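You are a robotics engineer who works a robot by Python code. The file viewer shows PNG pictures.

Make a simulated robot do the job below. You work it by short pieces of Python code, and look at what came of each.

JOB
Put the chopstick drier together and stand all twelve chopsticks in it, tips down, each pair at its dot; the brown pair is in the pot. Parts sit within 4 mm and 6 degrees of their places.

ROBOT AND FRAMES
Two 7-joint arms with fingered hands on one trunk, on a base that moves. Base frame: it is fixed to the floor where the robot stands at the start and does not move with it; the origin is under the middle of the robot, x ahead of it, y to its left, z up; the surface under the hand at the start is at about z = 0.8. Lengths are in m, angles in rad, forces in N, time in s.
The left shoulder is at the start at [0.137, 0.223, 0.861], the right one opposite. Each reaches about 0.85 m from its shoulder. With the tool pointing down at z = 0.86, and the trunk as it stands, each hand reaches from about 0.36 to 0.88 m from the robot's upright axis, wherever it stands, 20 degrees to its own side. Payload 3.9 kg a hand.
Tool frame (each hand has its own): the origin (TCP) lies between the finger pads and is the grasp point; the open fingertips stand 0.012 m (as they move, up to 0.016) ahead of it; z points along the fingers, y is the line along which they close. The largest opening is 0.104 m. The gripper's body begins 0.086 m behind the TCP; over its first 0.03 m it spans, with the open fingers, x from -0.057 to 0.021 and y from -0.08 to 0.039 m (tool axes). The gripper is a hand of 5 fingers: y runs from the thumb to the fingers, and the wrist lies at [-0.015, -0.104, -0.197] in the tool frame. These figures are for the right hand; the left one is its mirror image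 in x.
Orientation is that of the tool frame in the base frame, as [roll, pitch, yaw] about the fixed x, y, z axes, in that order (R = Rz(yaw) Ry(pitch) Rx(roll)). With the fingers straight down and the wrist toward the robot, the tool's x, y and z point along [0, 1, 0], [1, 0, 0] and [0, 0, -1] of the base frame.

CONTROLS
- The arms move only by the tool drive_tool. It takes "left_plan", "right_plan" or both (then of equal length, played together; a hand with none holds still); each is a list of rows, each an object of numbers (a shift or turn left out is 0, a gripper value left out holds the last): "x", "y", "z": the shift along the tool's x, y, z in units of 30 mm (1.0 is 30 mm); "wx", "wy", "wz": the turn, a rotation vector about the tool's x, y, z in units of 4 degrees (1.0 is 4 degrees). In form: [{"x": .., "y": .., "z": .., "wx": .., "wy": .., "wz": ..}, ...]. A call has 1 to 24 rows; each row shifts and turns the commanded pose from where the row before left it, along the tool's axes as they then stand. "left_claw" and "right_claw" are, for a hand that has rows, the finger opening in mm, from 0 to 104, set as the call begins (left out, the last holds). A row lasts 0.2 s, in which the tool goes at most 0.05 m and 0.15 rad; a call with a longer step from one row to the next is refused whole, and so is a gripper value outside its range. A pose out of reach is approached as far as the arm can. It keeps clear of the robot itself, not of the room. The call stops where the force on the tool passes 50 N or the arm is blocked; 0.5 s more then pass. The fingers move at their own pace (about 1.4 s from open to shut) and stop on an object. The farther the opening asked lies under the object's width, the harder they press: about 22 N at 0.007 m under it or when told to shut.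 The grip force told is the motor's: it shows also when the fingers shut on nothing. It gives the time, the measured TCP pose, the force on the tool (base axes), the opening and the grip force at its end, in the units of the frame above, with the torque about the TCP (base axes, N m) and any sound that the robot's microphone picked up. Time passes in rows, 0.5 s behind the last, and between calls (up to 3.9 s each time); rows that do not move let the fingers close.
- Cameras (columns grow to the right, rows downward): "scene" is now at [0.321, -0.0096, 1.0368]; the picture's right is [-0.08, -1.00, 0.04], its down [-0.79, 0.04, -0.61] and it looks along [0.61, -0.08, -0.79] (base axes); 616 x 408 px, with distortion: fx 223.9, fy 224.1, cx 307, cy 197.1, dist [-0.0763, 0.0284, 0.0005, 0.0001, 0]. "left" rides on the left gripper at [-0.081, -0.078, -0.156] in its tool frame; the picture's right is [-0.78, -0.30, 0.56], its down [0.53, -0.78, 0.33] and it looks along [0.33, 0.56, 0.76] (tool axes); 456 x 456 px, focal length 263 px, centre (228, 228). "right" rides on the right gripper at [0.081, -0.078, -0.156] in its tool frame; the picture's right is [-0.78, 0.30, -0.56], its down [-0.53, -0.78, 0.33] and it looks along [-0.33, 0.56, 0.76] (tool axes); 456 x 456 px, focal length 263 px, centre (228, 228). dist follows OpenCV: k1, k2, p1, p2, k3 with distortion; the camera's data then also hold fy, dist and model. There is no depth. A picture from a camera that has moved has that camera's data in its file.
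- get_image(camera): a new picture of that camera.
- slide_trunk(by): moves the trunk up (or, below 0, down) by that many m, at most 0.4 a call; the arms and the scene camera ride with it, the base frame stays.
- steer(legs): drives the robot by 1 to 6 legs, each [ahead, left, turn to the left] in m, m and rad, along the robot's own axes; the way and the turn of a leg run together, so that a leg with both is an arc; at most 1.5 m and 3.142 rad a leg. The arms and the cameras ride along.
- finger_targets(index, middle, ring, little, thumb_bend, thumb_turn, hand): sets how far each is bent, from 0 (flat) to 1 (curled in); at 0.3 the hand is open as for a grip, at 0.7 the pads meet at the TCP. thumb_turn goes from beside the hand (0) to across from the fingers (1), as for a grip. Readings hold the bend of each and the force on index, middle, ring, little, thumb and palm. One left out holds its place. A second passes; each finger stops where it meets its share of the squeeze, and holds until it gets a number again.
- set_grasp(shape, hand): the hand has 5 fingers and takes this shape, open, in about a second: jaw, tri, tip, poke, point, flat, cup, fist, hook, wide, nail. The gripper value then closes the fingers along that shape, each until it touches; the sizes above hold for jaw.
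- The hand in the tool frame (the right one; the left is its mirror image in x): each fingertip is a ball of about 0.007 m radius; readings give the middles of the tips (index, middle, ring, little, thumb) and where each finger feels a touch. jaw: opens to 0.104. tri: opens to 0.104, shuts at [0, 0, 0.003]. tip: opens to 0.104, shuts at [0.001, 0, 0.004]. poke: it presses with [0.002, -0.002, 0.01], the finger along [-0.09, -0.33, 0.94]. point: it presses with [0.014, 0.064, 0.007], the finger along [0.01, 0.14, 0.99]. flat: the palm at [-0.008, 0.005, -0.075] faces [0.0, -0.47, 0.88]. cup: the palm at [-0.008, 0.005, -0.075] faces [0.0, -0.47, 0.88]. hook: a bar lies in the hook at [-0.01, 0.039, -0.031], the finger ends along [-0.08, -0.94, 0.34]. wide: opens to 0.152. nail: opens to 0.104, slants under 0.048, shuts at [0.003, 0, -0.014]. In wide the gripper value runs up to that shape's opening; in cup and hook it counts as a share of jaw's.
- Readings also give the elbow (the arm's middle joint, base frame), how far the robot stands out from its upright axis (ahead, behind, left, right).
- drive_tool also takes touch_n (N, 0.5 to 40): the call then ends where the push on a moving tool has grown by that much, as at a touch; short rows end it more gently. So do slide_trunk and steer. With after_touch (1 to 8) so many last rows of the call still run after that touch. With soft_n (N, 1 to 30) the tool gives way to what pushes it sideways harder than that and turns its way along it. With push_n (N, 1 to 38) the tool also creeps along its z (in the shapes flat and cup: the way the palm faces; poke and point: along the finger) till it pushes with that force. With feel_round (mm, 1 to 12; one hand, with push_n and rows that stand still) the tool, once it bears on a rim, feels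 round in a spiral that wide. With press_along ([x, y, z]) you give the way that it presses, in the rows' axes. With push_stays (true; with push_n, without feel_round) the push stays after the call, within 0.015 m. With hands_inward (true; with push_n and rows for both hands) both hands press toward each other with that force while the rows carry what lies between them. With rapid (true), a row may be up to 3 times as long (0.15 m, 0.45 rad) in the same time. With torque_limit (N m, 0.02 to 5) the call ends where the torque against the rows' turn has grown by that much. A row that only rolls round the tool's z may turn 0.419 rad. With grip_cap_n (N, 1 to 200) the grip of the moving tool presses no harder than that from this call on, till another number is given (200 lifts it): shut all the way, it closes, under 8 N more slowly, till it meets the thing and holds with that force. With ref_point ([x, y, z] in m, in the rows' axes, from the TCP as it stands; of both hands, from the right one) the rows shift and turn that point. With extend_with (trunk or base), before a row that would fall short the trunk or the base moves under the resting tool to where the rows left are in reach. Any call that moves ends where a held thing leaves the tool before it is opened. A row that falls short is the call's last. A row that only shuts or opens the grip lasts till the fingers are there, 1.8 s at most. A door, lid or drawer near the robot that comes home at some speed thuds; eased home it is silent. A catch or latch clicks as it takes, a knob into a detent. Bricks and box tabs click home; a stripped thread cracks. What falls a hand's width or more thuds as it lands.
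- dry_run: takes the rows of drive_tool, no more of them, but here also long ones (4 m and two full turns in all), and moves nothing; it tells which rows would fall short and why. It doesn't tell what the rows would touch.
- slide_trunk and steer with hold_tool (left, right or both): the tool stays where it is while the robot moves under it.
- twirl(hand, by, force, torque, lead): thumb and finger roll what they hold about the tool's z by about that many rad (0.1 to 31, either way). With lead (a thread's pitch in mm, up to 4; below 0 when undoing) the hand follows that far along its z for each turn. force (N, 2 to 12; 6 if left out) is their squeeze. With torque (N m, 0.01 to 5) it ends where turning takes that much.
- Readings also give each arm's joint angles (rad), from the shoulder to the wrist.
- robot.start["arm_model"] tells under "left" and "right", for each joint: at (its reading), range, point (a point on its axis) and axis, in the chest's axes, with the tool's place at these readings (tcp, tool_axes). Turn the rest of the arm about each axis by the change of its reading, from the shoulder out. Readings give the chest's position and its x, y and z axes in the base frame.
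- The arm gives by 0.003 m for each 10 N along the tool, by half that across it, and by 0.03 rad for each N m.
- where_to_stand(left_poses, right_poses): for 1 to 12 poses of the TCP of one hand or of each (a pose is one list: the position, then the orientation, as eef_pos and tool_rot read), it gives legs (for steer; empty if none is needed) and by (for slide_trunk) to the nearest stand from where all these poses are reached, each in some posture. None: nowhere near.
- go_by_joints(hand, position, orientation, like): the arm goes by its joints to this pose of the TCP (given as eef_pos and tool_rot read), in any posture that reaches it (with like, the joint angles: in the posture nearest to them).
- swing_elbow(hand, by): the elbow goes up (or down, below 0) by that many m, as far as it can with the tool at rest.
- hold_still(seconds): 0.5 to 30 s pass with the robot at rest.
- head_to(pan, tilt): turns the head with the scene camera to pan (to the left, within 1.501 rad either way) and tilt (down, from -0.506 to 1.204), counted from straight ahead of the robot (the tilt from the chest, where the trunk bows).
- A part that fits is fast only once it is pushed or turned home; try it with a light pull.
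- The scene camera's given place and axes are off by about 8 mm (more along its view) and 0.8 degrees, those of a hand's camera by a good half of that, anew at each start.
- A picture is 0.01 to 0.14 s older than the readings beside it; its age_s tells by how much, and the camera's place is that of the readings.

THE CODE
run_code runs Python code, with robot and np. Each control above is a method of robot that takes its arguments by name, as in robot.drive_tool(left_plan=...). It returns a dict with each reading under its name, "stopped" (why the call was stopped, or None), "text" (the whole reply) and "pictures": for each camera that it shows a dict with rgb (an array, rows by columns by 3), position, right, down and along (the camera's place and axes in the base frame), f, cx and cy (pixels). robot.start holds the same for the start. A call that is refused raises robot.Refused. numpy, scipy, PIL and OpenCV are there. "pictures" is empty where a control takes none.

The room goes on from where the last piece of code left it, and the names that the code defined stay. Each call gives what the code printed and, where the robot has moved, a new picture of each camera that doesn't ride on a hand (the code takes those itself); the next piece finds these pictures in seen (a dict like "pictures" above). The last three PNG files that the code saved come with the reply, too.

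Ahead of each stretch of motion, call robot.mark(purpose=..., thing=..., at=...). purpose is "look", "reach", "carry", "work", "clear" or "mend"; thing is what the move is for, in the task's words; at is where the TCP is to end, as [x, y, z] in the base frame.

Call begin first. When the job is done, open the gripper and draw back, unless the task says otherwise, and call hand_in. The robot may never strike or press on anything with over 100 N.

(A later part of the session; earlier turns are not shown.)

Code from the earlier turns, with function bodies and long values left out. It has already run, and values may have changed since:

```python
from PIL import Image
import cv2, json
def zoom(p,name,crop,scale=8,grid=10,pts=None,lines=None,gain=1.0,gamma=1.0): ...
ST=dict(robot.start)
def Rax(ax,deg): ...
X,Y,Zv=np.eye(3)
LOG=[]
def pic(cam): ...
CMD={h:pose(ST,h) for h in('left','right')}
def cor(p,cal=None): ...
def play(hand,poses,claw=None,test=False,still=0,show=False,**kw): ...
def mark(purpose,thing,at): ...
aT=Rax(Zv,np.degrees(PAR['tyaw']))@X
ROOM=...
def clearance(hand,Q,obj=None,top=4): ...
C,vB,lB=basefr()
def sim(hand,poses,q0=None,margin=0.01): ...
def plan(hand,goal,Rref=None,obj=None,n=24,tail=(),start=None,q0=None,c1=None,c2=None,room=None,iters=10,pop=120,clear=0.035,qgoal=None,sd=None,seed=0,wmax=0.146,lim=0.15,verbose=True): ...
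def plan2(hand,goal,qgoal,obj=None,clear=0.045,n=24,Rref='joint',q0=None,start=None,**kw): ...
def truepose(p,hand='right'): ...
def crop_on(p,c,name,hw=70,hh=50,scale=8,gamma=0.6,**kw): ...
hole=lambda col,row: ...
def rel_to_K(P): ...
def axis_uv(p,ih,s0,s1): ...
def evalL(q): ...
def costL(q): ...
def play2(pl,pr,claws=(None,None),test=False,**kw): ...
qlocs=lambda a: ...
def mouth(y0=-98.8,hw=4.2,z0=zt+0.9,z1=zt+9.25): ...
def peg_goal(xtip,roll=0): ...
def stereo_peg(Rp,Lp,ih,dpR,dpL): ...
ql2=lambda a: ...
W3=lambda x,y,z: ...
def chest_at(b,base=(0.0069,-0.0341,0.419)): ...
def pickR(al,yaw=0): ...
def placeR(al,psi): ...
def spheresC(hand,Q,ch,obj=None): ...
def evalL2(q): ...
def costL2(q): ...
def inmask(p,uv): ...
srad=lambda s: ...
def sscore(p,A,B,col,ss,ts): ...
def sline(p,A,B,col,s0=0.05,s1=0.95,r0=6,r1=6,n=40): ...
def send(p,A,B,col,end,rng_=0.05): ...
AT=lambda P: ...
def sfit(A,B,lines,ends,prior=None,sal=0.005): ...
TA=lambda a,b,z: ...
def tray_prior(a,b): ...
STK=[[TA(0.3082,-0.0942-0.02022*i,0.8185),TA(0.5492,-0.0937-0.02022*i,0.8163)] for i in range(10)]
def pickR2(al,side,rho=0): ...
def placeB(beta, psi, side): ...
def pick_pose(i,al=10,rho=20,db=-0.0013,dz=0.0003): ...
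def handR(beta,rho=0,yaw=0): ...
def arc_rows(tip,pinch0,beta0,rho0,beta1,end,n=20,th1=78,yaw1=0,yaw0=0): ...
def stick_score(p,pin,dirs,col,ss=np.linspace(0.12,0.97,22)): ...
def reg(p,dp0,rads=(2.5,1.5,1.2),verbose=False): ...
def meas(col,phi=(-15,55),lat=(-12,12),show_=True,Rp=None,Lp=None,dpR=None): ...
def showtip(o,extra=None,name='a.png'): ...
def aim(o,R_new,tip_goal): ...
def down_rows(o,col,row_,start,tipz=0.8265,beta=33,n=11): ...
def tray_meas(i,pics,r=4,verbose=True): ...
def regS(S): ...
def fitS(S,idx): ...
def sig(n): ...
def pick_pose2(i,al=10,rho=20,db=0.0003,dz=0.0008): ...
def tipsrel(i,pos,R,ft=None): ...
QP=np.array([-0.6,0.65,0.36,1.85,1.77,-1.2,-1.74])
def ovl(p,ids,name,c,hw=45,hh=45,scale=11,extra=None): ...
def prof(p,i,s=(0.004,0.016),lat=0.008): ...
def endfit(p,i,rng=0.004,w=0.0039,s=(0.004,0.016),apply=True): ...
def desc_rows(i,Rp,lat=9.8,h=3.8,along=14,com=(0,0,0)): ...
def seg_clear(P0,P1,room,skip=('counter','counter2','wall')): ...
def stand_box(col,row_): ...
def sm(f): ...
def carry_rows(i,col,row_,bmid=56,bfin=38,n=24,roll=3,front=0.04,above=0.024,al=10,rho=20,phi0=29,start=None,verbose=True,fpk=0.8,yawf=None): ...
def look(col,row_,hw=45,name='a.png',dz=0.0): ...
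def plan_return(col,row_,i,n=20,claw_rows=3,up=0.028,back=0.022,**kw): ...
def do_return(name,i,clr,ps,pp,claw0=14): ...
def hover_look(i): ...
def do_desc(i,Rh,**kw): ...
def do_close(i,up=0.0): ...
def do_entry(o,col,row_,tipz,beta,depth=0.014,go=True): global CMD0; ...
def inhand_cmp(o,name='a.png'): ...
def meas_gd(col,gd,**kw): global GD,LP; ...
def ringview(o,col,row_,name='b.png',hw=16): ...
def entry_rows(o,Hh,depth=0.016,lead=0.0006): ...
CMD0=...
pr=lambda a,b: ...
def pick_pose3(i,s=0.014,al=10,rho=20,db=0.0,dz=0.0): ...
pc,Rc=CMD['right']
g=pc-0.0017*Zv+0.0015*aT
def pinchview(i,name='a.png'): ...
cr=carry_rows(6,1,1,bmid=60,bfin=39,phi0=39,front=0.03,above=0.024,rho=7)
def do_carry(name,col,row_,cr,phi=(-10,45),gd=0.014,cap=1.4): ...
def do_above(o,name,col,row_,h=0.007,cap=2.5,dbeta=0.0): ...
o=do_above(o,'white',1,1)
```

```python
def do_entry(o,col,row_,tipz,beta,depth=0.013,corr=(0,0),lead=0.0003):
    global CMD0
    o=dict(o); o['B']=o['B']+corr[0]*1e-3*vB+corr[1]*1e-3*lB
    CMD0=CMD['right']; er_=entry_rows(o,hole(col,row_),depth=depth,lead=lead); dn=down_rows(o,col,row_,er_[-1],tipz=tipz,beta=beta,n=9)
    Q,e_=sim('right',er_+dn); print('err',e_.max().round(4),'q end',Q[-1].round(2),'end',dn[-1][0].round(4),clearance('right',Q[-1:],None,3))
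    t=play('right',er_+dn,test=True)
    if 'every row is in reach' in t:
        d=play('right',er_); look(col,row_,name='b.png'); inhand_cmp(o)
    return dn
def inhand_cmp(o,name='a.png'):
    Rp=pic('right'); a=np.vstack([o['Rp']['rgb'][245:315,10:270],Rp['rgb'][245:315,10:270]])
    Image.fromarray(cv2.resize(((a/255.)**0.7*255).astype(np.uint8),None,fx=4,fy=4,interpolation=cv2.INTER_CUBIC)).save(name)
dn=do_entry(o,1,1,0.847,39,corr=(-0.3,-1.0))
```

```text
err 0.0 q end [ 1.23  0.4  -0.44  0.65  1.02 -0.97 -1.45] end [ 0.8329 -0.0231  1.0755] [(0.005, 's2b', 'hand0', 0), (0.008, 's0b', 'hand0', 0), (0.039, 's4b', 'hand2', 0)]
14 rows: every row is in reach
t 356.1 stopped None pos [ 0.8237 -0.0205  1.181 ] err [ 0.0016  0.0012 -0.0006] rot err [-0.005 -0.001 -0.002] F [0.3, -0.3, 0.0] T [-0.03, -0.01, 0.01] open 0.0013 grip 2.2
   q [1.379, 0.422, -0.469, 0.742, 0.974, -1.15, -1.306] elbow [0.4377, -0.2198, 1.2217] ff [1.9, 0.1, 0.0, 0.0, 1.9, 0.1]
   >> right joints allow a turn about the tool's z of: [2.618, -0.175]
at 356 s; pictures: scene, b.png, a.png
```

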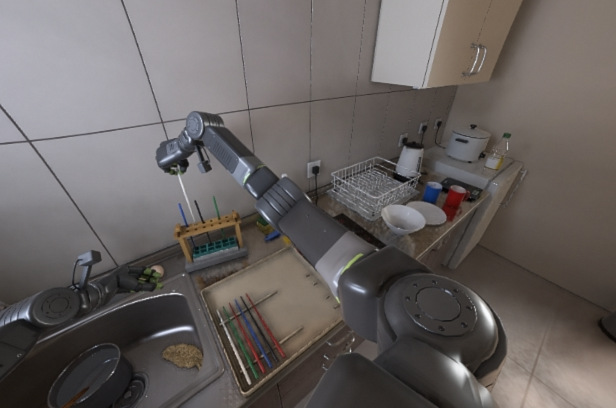

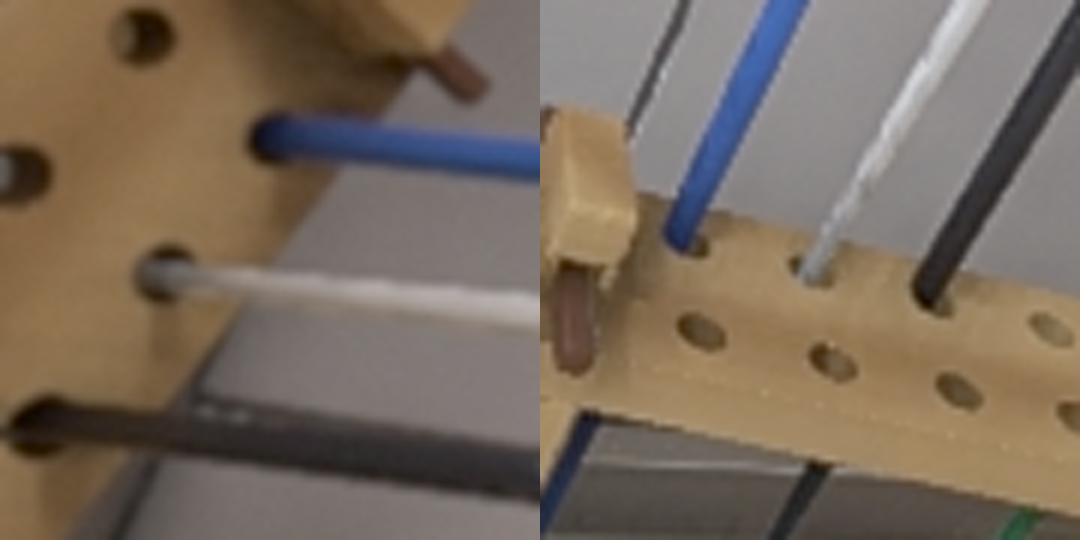

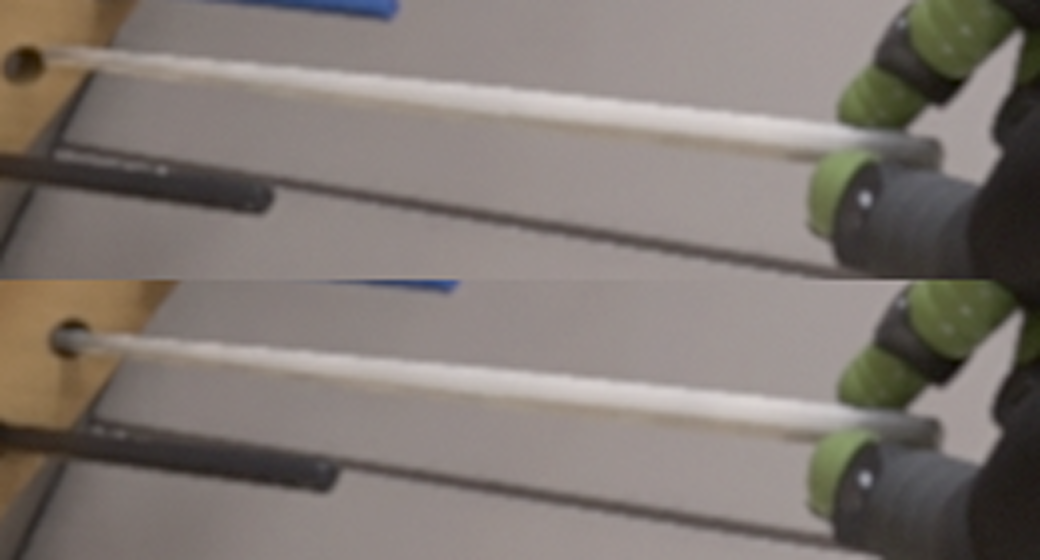

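```python
d=play('right',dn)
Rp,Lp=look(1,1,hw=100,dz=-0.04)
Image.fromarray(cv2.resize(Lp['rgb'][0:120,300:456],None,fx=5,fy=5,interpolation=cv2.INTER_CUBIC)).save('b.png')
print(ST['right_fingertips'][0],ST['right_fingertips'][4],d.get('right_touch'))
def plan_return(col,row_,i,n=20,claw_rows=3,up=0.028,back=0.022,rho=15,db=-0.0028,dz=0.0):
    ROOM['s%d%s'%(col,'b' if row_==1 else 'f')]=stand_box(col,row_)
    pp,Rp_=pick_pose3(i,0.0155,rho=rho,db=db,dz=dz); hov=(pp+0.02*Zv,Rp_); pc,Rc=CMD['right']
    clr=[(pc,Rc)]*claw_rows+[(pc+f*(up*Zv-back*vB),Rc) for f in(0.2,0.55,1.0)]
    Q,er=sim('right',clr)
    ps=plan2('right',hov,QP,None,clear=0.04,n=n,q0=Q[-1],start=clr[-1])
    print(clearance('right',plan.last[4][:8],None,4),'j6 max',plan.last[4][:,5].max().round(2))
    return clr,ps,pp
clr,ps,pp=plan_return(1,1,5,up=0.016,back=0.022)
```

```text
t 358.3 stopped None pos [ 0.8349 -0.0226  1.0751] err [ 0.002   0.0005 -0.0004] rot err [ 0.    -0.001 -0.001] F [0.3, -0.3, -0.6] T [-0.03, -0.02, -0.03] open 0.0012 grip 1.9
   q [1.227, 0.4, -0.431, 0.663, 1.007, -0.979, -1.443] elbow [0.4282, -0.2173, 1.1778] ff [2.2, 0.0, 0.1, 0.1, 2.3, 0.0]
   >> right joints allow a turn about the tool's z of: [2.443, -0.175]
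[0.0011, 0.0073, 0.0042] [-0.0006, -0.0087, 0.0032] [[0.0014, 0.0033, 0.0047], None, None, None, [-0.0003, -0.0043, 0.0034]]
cost 0.66 {'err': 0.0, 'margin': 0.459, 'dp': 0.033, 'dw': 0.068, 'dq': 0.115, 'length': 0.543, 'turn': 0.638, 'clear': 0.001} q end [-0.53  0.68  0.16  2.05  1.5  -1.05 -1.41] x [-0.14 -0.03 -0.03  0.19  0.04  0.09 -0.06  0.14 -0.07  0.14]
   tcp [[0.8, -0.02, 1.09], [0.71, -0.05, 1.05], [0.62, -0.08, 1.0], [0.52, -0.11, 0.94], [0.41, -0.14, 0.88]] elbow z [1.15 1.12 1.08 1.05 1.03 1.03 1.03] [(0.001, 'counter', 'hand0', 19), (0.015, 's1b', 'hand0', 0), (0.018, 's2b', 'hand0', 0)]
[(0.015, 's1b', 'hand0', 0), (0.018, 's2b', 'hand0', 0), (0.024, 's0b', 'hand0', 0), (0.055, 's4b', 'hand2', 0)] j6 max -1.05
at 358 s; pictures: scene, a.png, b.png
```

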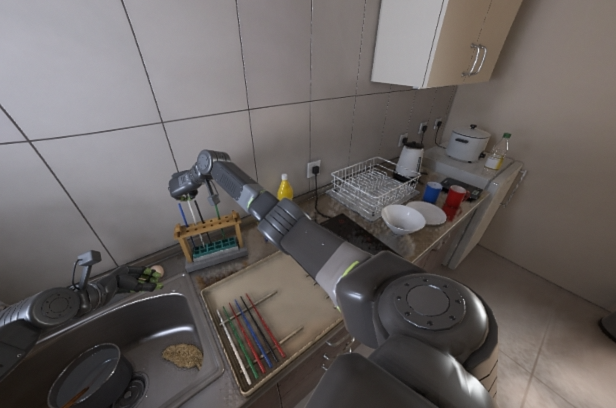

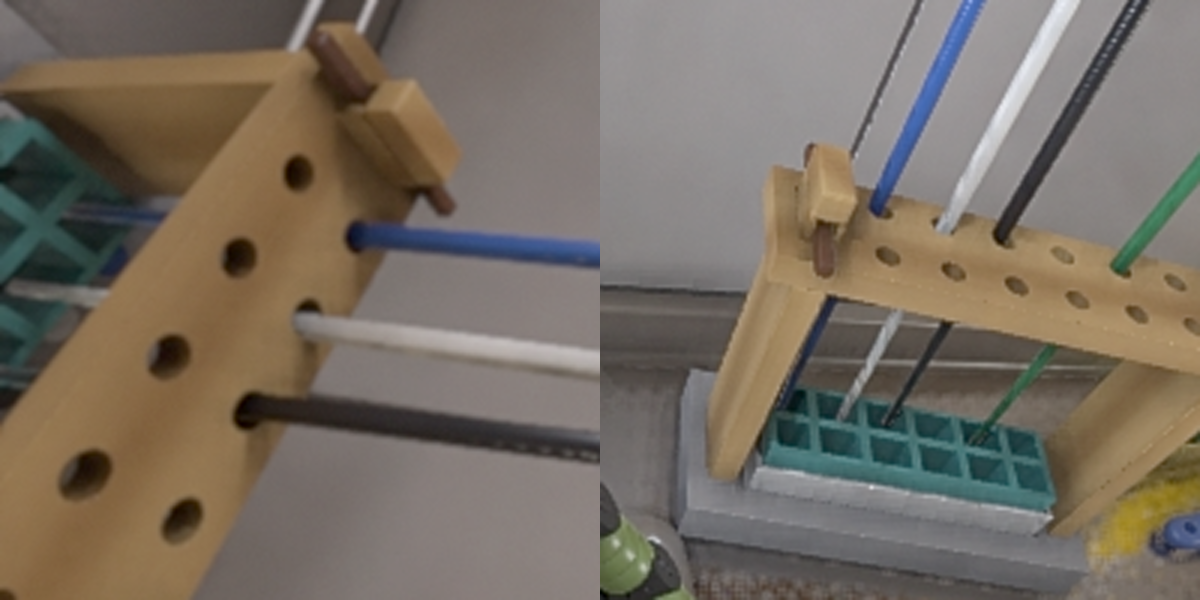

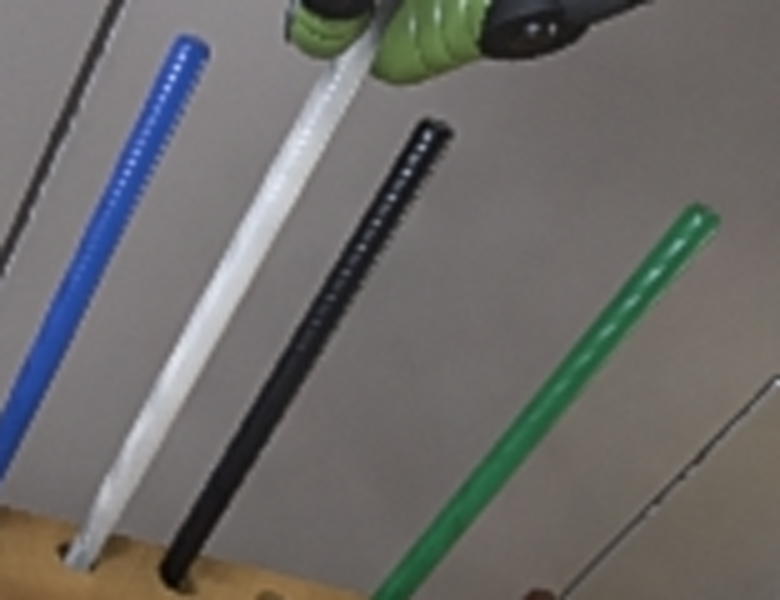

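```python
Rh,Lh,dl=do_return('white',5,clr,ps,pp,claw0=12)
```

```text
t 360.9 stopped None pos [ 0.8135 -0.0209  1.0916] err [0.0025 0.0004 0.0001] rot err [-0.001 -0.003 -0.002] F [-0.3, -0.1, 0.4] T [0.0, -0.01, -0.03] open 0.0109 grip 0.1
   q [1.162, 0.449, -0.44, 0.873, 0.969, -1.045, -1.302] elbow [0.4201, -0.2352, 1.163] ff [0.1, 0.0, 0.1, 0.1, 0.0, 0.1]
   >> right joints allow a turn about the tool's z of: [2.793, -0.349]
t 365.9 stopped None pos [ 0.3496 -0.15    0.8421] err [0.0006 0.0007 0.0003] rot err [-0.005  0.002  0.002] F [-0.3, 0.6, 0.0] T [-0.01, 0.0, 0.01] open 0.0065 grip 0.1
   q [-0.524, 0.693, 0.154, 2.059, 1.497, -1.037, -1.391] elbow [0.0989, -0.466, 1.0375] ff [0.0, 0.0, 0.0, 0.0, 0.0, 0.1]
   >> right joints allow a turn about the tool's z of: [1.396, -3.84]
2 red perp -0.8 half width 3.9 -> left -1.3 mm score 4.6
3 blue perp -0.7 half width 3.8 -> left -1.0 mm score 4.5
4 black perp -0.6 half width 3.7 -> left -0.8 mm score 5.1
5 red perp -0.4 half width 3.7 -> left -0.5 mm score 4.2
pic-cmd [-0.8  0.2  1. ] read-cmd [0.6 0.7 0.3] [[13.9, 7.7, 22.9], [15.3, -14.2, 18.6]] [0.0015, 0.0104, 0.0041] [0.0, -0.0119, 0.003]
at 366 s; pictures: scene, a.png, b.png
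```

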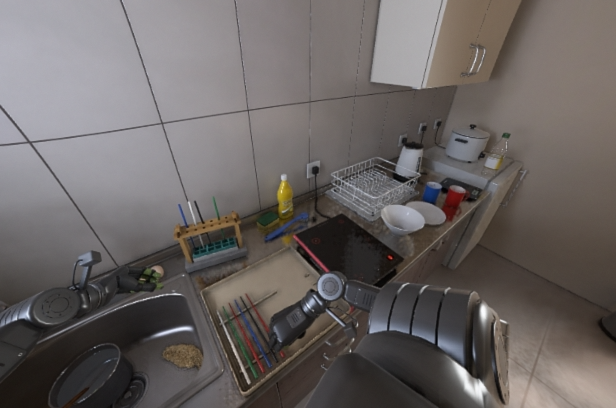

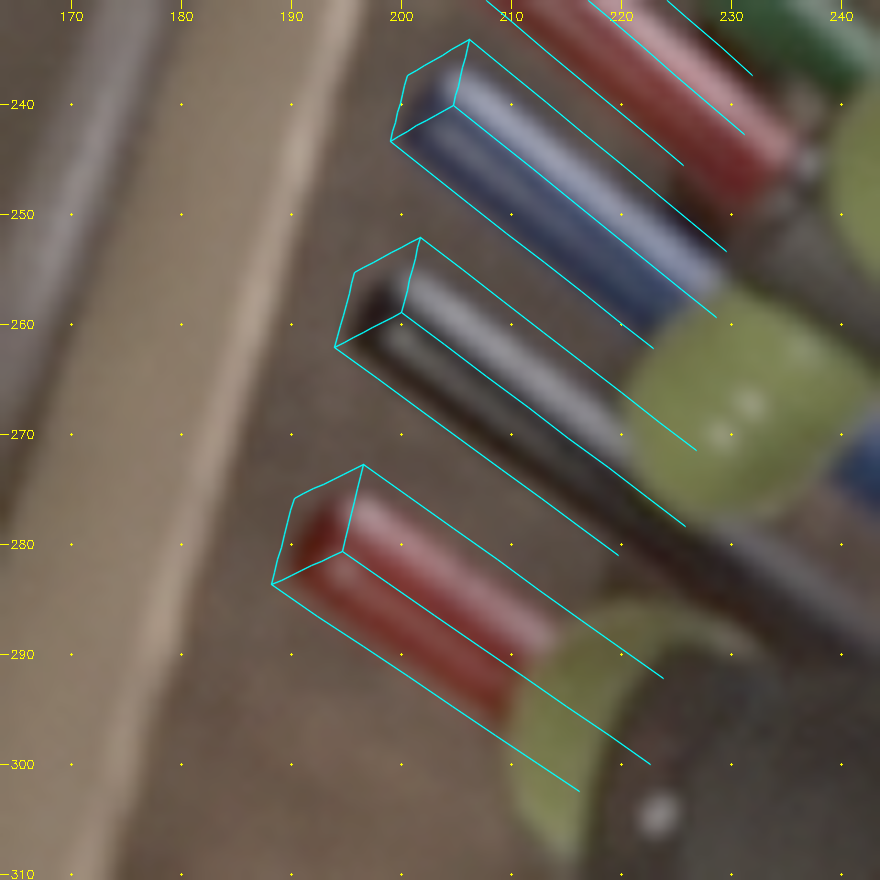

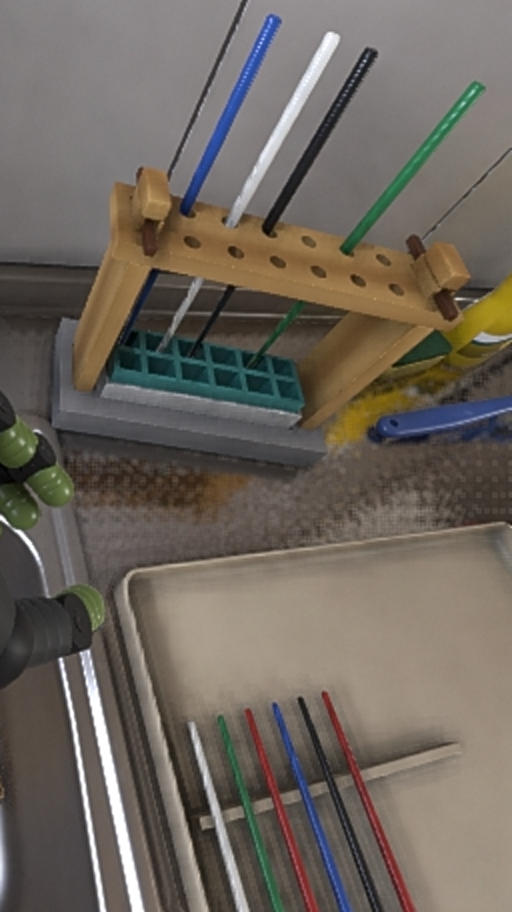

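```python
Rd,Ld=do_desc(5,Rh,lat=8.6,h=1.9,along=15,com=(-1.3,0.3,0.4))
```

```text
shift [  2.4   0.6 -21.4] thumb then [ 16.4 -13.3  -2.4]
t 367.4 stopped None pos [ 0.3519 -0.1499  0.8214] err [ 0.0008 -0.0001  0.001 ] rot err [-0.005  0.002  0.002] F [0.1, -0.6, -1.1] T [-0.02, 0.03, 0.0] open 0.0065 grip 0.0
   q [-0.496, 0.67, 0.113, 1.99, 1.494, -1.023, -1.45] elbow [0.1007, -0.4603, 1.0318] ff [0.0, 0.0, 0.0, 0.1, 0.0, 0.0]
   >> right joints allow a turn about the tool's z of: [1.396, -3.84]
[[16.9, 8.1, 2.4], [18.2, -13.8, -2.0]] None
at 367 s; pictures: scene, a.png, b.png
```

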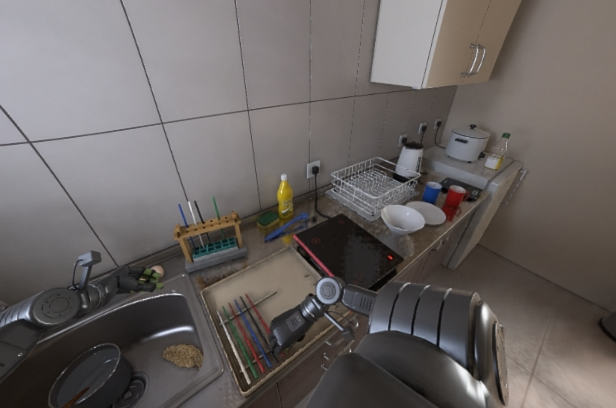

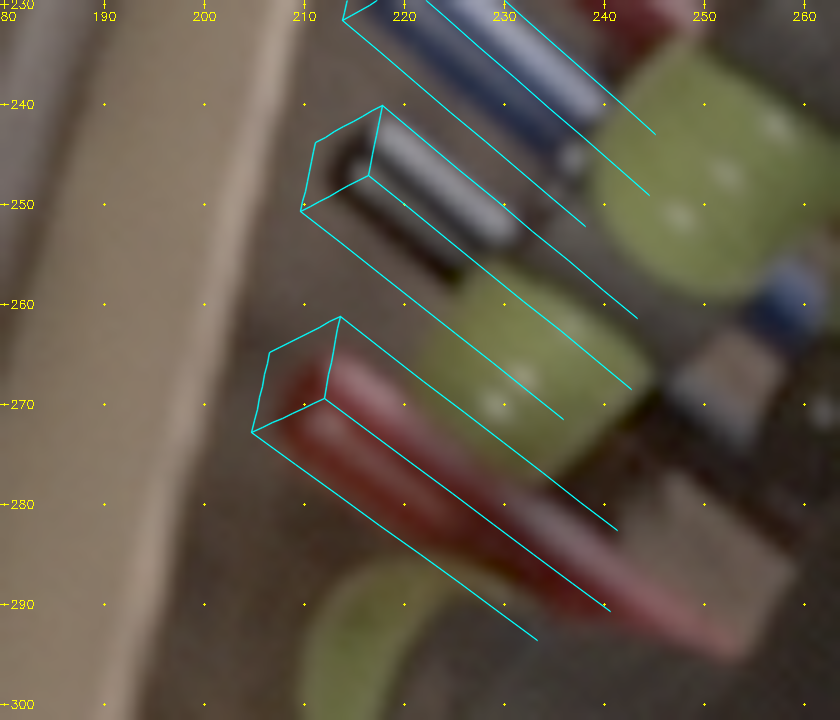

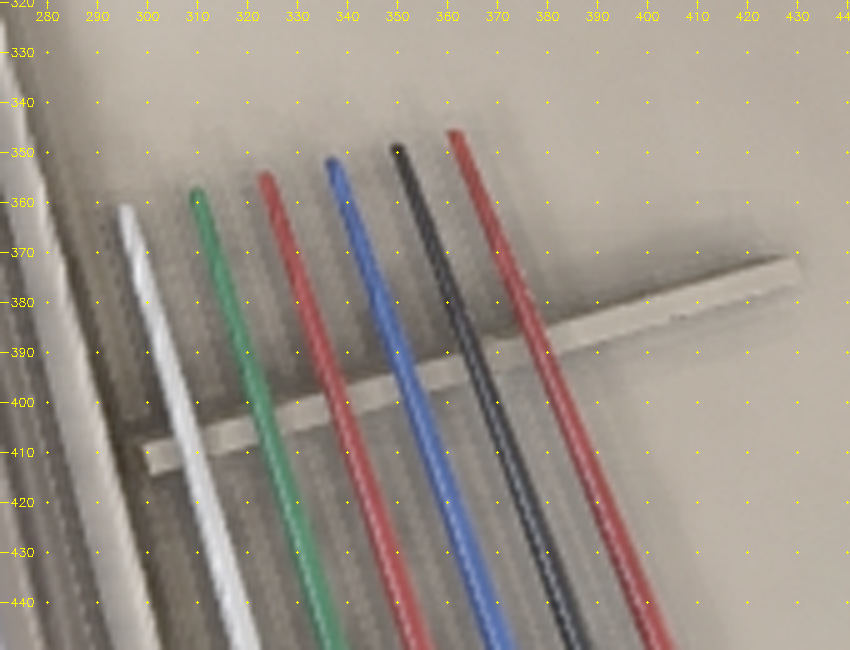

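```python
d=play('right',[],claw=0,still=5,grip_cap_n=3); pinchview(5)
cr=carry_rows(5,5,1,bmid=54,bfin=33,phi0=34,front=0.02,above=0.026,rho=15); play('right',cr,test=True)
```

```text
t 368.8 stopped None pos [ 0.3519 -0.1499  0.8217] err [ 0.0008 -0.0001  0.0013] rot err [-0.005  0.002  0.002] F [-0.1, -0.2, 1.0] T [-0.01, 0.02, -0.01] open 0.0018 grip 3.1
   q [-0.496, 0.67, 0.113, 1.991, 1.494, -1.023, -1.449] elbow [0.1007, -0.4603, 1.0318] ff [3.1, 0.0, 0.1, 0.0, 3.2, 0.0]
   >> right joints allow a turn about the tool's z of: [1.396, -3.84]
[0.0016 0.0081 0.0053] [-0.0004 -0.0102  0.0034] [[17.0, 6.2, 0.9], [18.7, -12.0, -1.6]] [[0.0009, 0.0028, 0.004], None, None, None, [0.0013, -0.0037, 0.0036]]
phimax 22 end phi 1 tip K [-52.7 -69.3  26.3] min clear (0.031932202298957824, 'plate')
phimax 29 end phi 8 tip K [-25.1 -69.4  28.4] min clear (0.021428056902168733, 'postR')
phimax 42 end phi 21 tip K [ 24.7 -70.2  41.1] min clear (0.018991476966367802, 's4b')
err 0.0000 margin 0.21 dq 0.20 dw 0.109 dp 0.032 q end [ 1.24  0.7  -0.37  1.18  1.13 -1.46 -1.12] j6 max -1.02 beta [10, 10, 10, 10, 10, 11, 12, 16, 20, 24, 29, 35, 40, 44, 48, 51, 53, 54, 50, 44, 38, 34, 33, 33]
24 rows: every row is in reach
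at 369 s; pictures: scene, a.png
```

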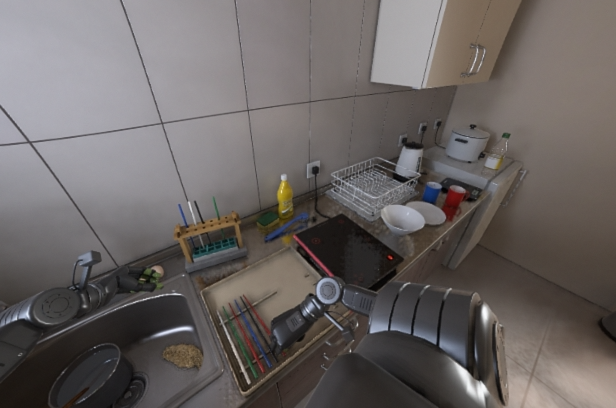

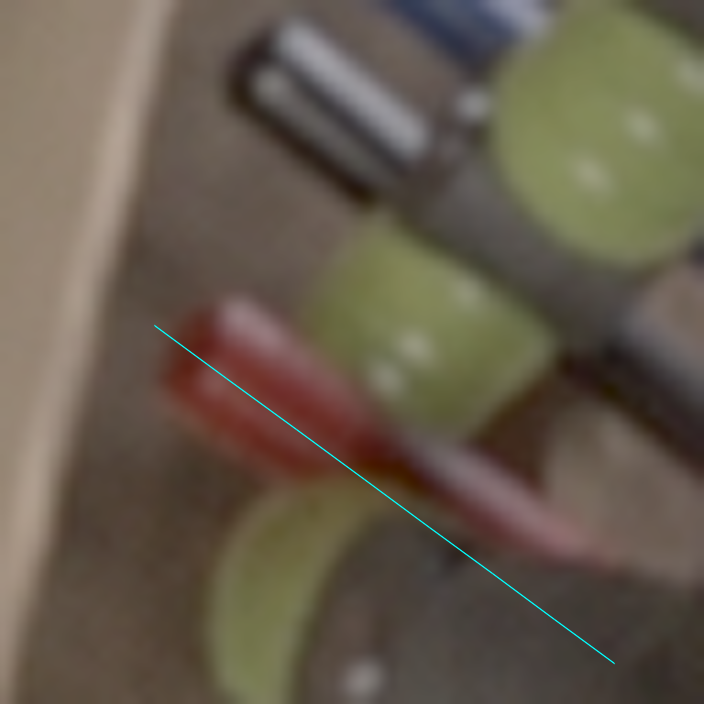

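```python
o=do_carry('red',5,1,cr,gd=0.016)
```

```text
t 374.5 stopped None pos [ 0.7487 -0.1224  1.2166] err [0.0032 0.001  0.0008] rot err [-0.006 -0.     0.001] F [-0.3, 0.2, -0.3] T [0.02, -0.01, 0.0] open 0.0026 grip 1.4
   q [1.239, 0.698, -0.36, 1.194, 1.121, -1.473, -1.119] elbow [0.4208, -0.3148, 1.1975] ff [1.5, 0.0, 0.0, 0.1, 1.4, 0.0]
   >> right joints allow a turn about the tool's z of: [3.84, -1.047]
[0.0015, 0.0081, 0.004] [0.0011, -0.0101, 0.0035] [[0.0008, 0.0034, 0.0043], None, None, None, [0.0008, -0.0035, 0.0027]]
tip K [-23.  -70.7  27.1] phi 8.6 lat -1.5 gd 16.5 ih tip [ 94.8 -17.1 207.1] scores 141.0 30.0 ends [('l', -0.7)] res 0.2 dpR [-0.6  0.3  0.3  0.3 -3.5  3. ]
hole K [ 13.9 -70.4]
at 375 s; pictures: scene, a.png, b.png
```

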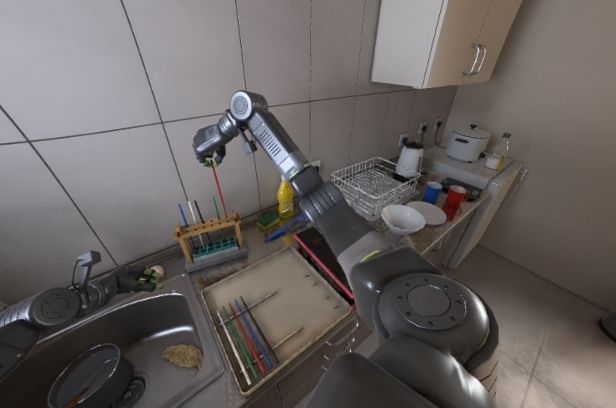

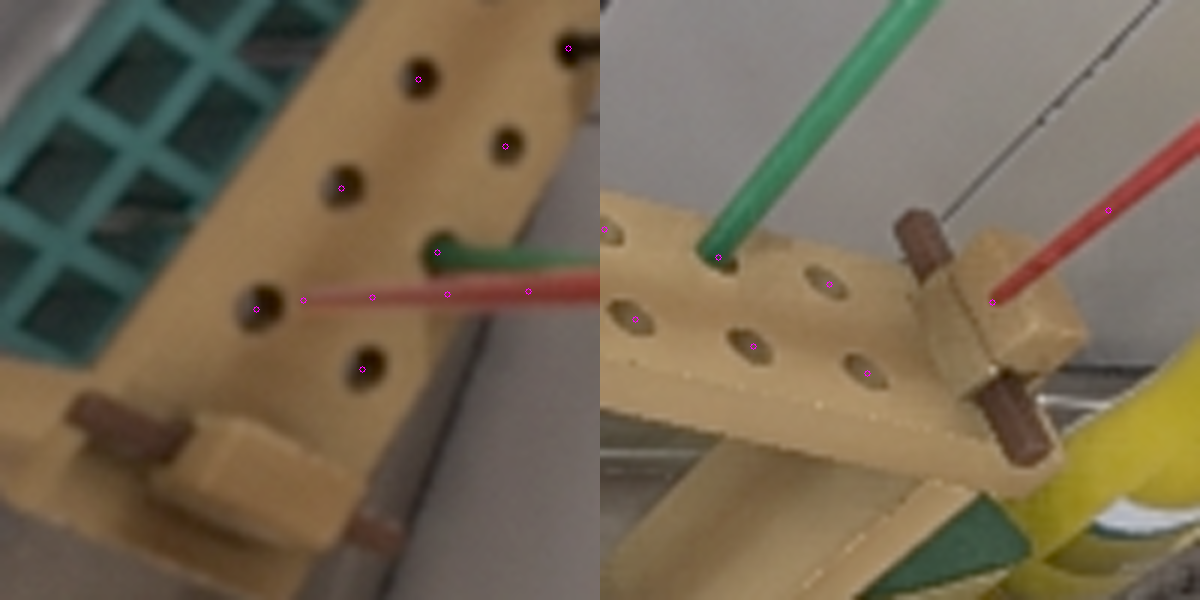

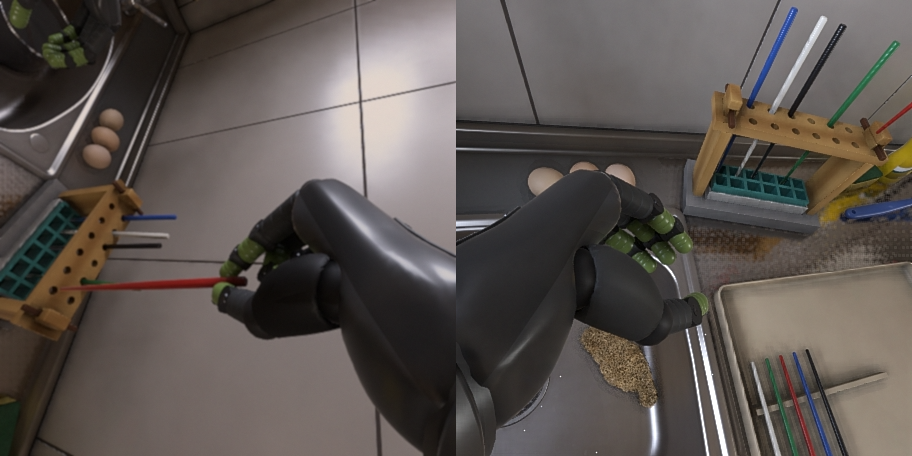

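```python
o=do_above(o,'red',5,1)
```

```text
t 375.7 stopped None pos [ 0.7836 -0.125   1.1964] err [0.0026 0.0004 0.0005] rot err [-0.002  0.002  0.   ] F [0.0, -0.1, 0.7] T [-0.01, 0.02, 0.01] open 0.0029 grip 2.2
   q [1.292, 0.648, -0.379, 0.984, 1.105, -1.403, -1.255] elbow [0.4263, -0.295, 1.2111] ff [2.4, 0.1, 0.0, 0.1, 2.3, 0.0]
   >> right joints allow a turn about the tool's z of: [3.316, -0.524]
tip K [ 11.4 -71.6   7.7] phi 8.4 lat -1.8 gd 16.8 ih tip [ 94.7 -18.4 206.3] scores 152.0 59.0 ends [('r', -4.3), ('l', 0.2)] res 2.3 dpR [ 0.3 -0.   0.3  1.1 -3.3  0.7]
hole K [ 13.9 -70.4]
at 376 s; pictures: scene, a.png, b.png
```

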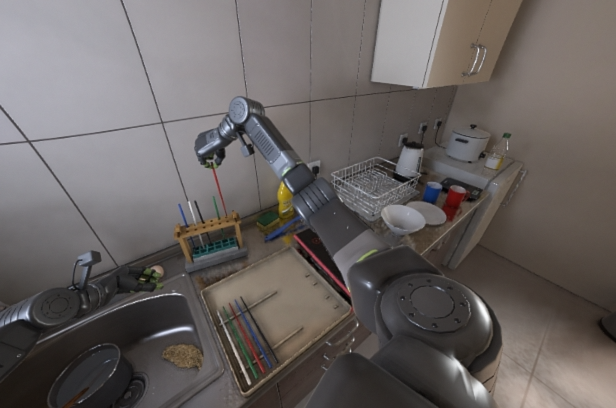

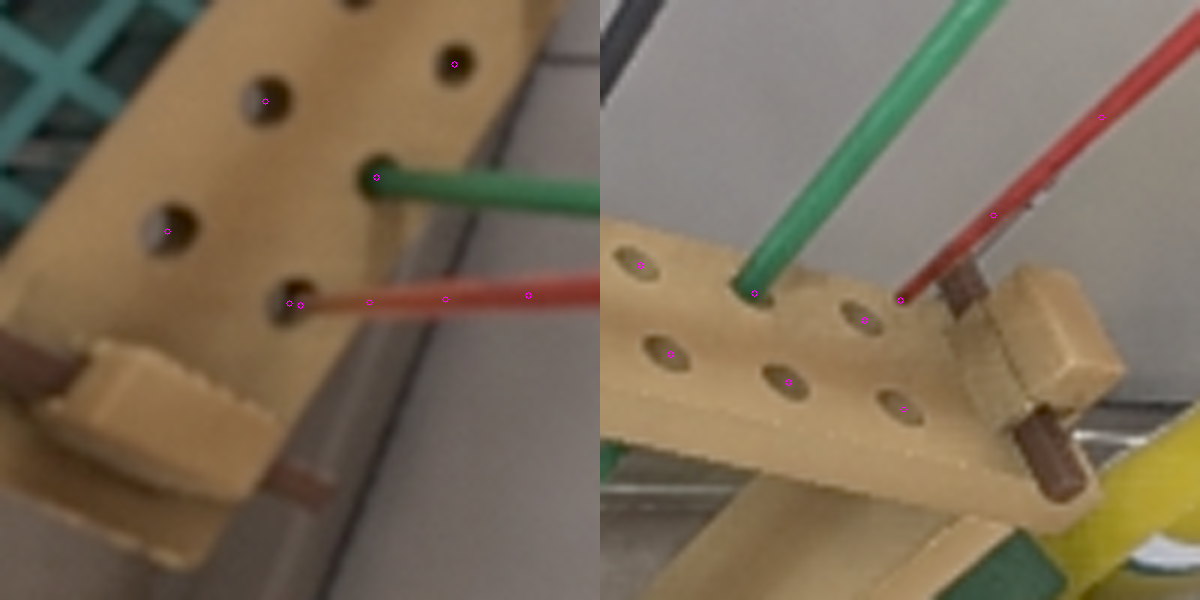

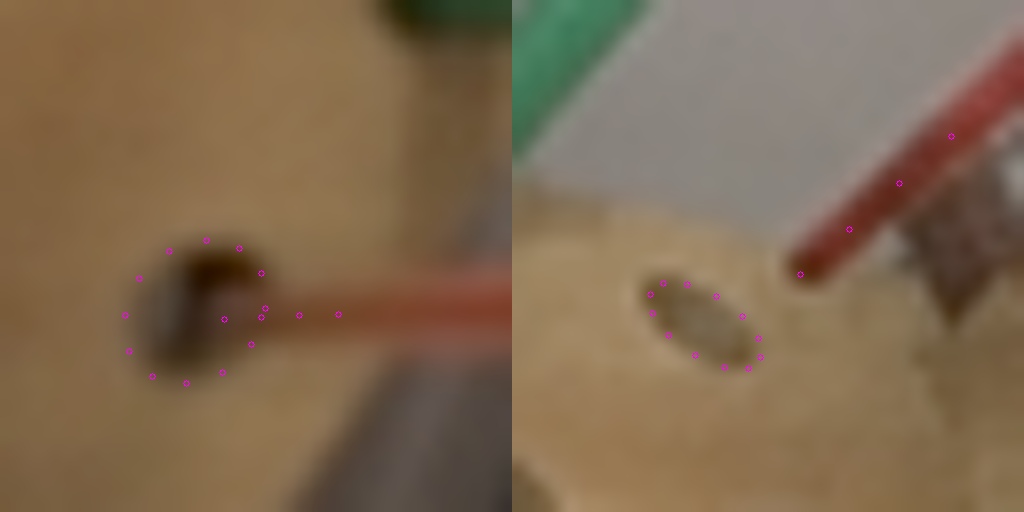

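```python
def do_insert(o,col,row_,tipz,beta,depth=0.016,corr=(0,0),lead=0.0003,go=True):
    global CMD0
    o=dict(o); o['B']=o['B']+corr[0]*1e-3*vB+corr[1]*1e-3*lB
    CMD0=CMD['right']; er_=entry_rows(o,hole(col,row_),depth=depth,lead=lead); dn=down_rows(o,col,row_,er_[-1],tipz=tipz,beta=beta,n=9)
    Q,e_=sim('right',er_+dn); print('err',e_.max().round(4),'q end',Q[-1].round(2),'end',dn[-1][0].round(4),clearance('right',Q[-1:],None,3))
    t=play('right',er_+dn,test=True)
    if go and 'every row is in reach' in t:
        d=play('right',er_+dn); Rp,Lp=look(col,row_,hw=100,dz=-0.04,name='b.png'); inhand_cmp(o)
        print(ST['right_fingertips'][0],ST['right_fingertips'][4],d.get('right_touch'))
do_insert(o,5,1,0.845,33)
clr,ps,pp=plan_return(5,1,4,up=0.016,back=0.022,db=-0.0022,dz=-0.0005)
```

```text
err 0.0 q end [ 1.17  0.59 -0.33  0.69  1.17 -1.16 -1.56] end [ 0.8215 -0.1366  1.07  ] [(0.008, 's4b', 'hand0', 0), (0.047, 's2b', 'hand1', 0), (0.072, 'postR', 'hand0', 0)]
14 rows: every row is in reach
t 378.7 stopped None pos [ 0.8234 -0.1365  1.0702] err [0.0019 0.0001 0.0002] rot err [-0.007 -0.002  0.002] F [-0.2, -0.1, -0.6] T [-0.01, -0.01, -0.02] open 0.0029 grip 2.6
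   q [1.168, 0.588, -0.323, 0.703, 1.157, -1.168, -1.555] elbow [0.4239, -0.2814, 1.1708] ff [2.3, 0.0, 0.0, 0.1, 2.3, 0.0]
   >> right joints allow a turn about the tool's z of: [3.142, -0.175]
[0.0015, 0.0081, 0.004] [0.0003, -0.0091, 0.0031] [[0.0016, 0.0027, 0.0041], None, None, None, [0.0008, -0.0025, 0.003]]
cost 0.62 {'err': 0.0, 'margin': 0.435, 'dp': 0.031, 'dw': 0.043, 'dq': 0.121, 'length': 0.516, 'turn': 0.524, 'clear': 0.0} q end [-0.48  0.67  0.1   2.08  1.44 -1.02 -1.34] x [-0.17 -0.   -0.1   0.18 -0.    0.09 -0.05  0.08  0.02 -0.  ]
   tcp [[0.78, -0.14, 1.08], [0.68, -0.14, 1.02], [0.59, -0.14, 0.97], [0.5, -0.13, 0.92], [0.41, -0.13, 0.87]] elbow z [1.14 1.09 1.07 1.05 1.03 1.03 1.03] [(0.0, 'counter', 'hand0', 19), (0.012, 's5b', 'hand0', 0), (0.021, 's4b', 'hand0', 0)]
[(0.012, 's5b', 'hand0', 0), (0.021, 's4b', 'hand0', 0), (0.06, 'postR', 'hand0', 2), (0.064, 's2b', 'hand1', 0)] j6 max -1.02
at 379 s; pictures: scene, b.png, a.png
```

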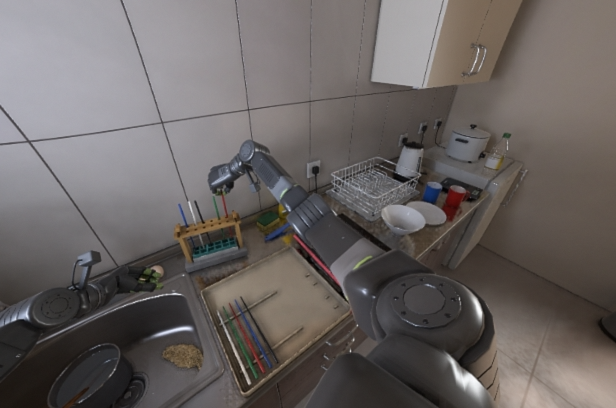

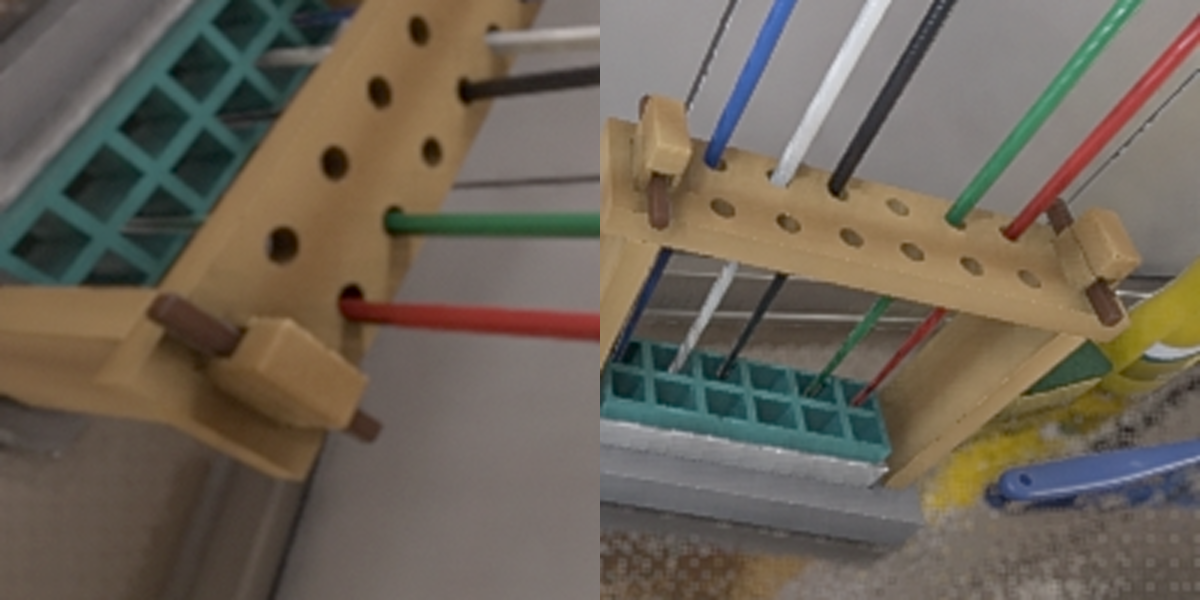

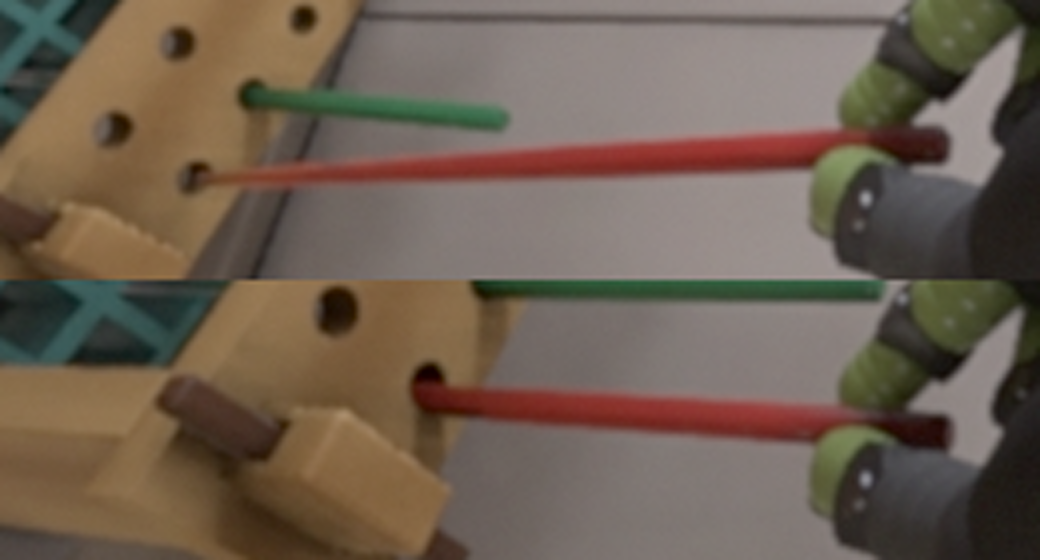

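```python
def tipcheck(name,col,row_,gd):
    o2=meas_gd(name,gd,phi=(-8,8),lat=(-5,5),show_=False); H=hole(col,row_)
    print('tip from hole axis (fwd,left) mm',round((o2['B']-H)@vB*1e3,1),round((o2['B']-H)@lB*1e3,1),'z',o2['B'][2].round(4))
    crop_on(o2['Lp'],np.r_[H[:2],0.86],'a.png',hw=35,hh=28,scale=12,gamma=0.6,pts=[o2['B']-s*o2['e'] for s in(0,0.01,0.02,0.03)]+[np.r_[H[:2],0.855]])
tipcheck('red',5,1,0.0168)
```

```text
tip K [  10.2  -70.2 -122.3] phi -2.0 lat 1.1 gd 16.7 ih tip [132.4 -14.7 184.6] scores 45.0 96.0 ends [('r', 3.6), ('l', -2.2)] res 2.3 dpR [ 0.5 -1.5 -1.   2.7 -6.4  2. ]
tip from hole axis (fwd,left) mm -3.2 0.5 z 0.8435
at 379 s; pictures: a.png
```

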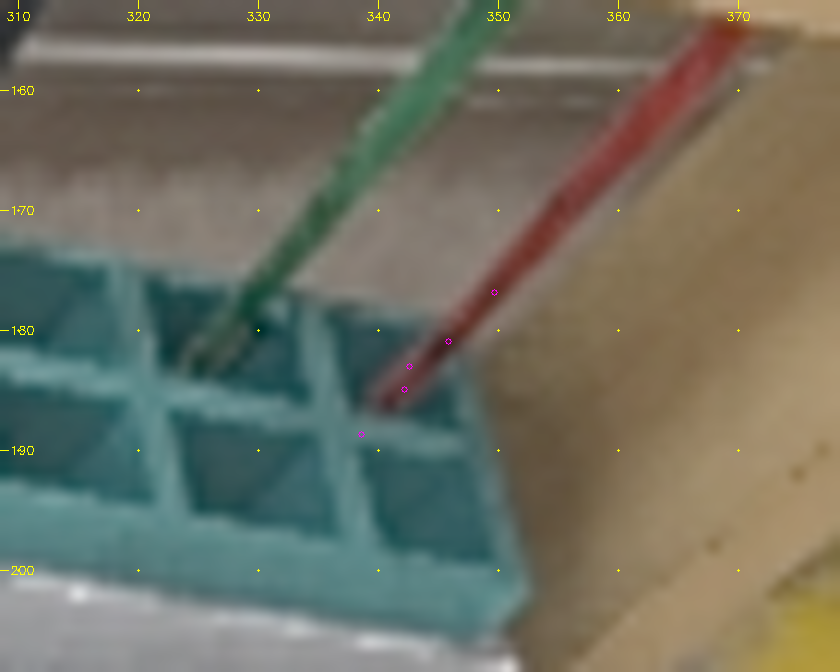

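```python
Rh,Lh,dl=do_return('red',4,clr,ps,pp,claw0=12)
```

```text
t 381.3 stopped None pos [ 0.8008 -0.1364  1.0861] err [ 0.0012 -0.0015  0.0001] rot err [-0.007 -0.002 -0.   ] F [0.8, 0.4, -0.9] T [0.02, -0.02, 0.0] open 0.01 grip 0.0
   q [1.087, 0.637, -0.312, 0.911, 1.152, -1.213, -1.424] elbow [0.4116, -0.304, 1.156] ff [0.0, 0.0, 0.0, 0.1, 0.0, 0.0]
   >> right joints allow a turn about the tool's z of: [3.316, -0.524]
t 386.4 stopped None pos [ 0.3464 -0.1293  0.8426] err [0.0004 0.0008 0.0013] rot err [-0.001  0.    -0.   ] F [0.3, -0.6, -0.5] T [0.03, 0.0, 0.0] open 0.0061 grip 0.0
   q [-0.48, 0.681, 0.093, 2.079, 1.438, -1.016, -1.33] elbow [0.105, -0.4604, 1.0313] ff [0.0, 0.1, 0.0, 0.0, 0.1, 0.0]
   >> right joints allow a turn about the tool's z of: [1.222, -4.014]
1 green perp 0.1 half width 4.0 -> left 0.2 mm score 4.4
2 red perp 0.2 half width 3.9 -> left 0.3 mm score 4.7
3 blue perp 0.2 half width 3.8 -> left 0.3 mm score 4.6
4 black perp 0.6 half width 3.7 -> left 0.8 mm score 4.8
pic-cmd [0.9 0.2 3.4] read-cmd [0.4 0.8 1.3] [[16.6, 8.7, 24.6], [17.0, -14.3, 20.2]] [0.0006, 0.011, 0.0047] [0.0, -0.0124, 0.0031]
at 386 s; pictures: scene, a.png, b.png
```

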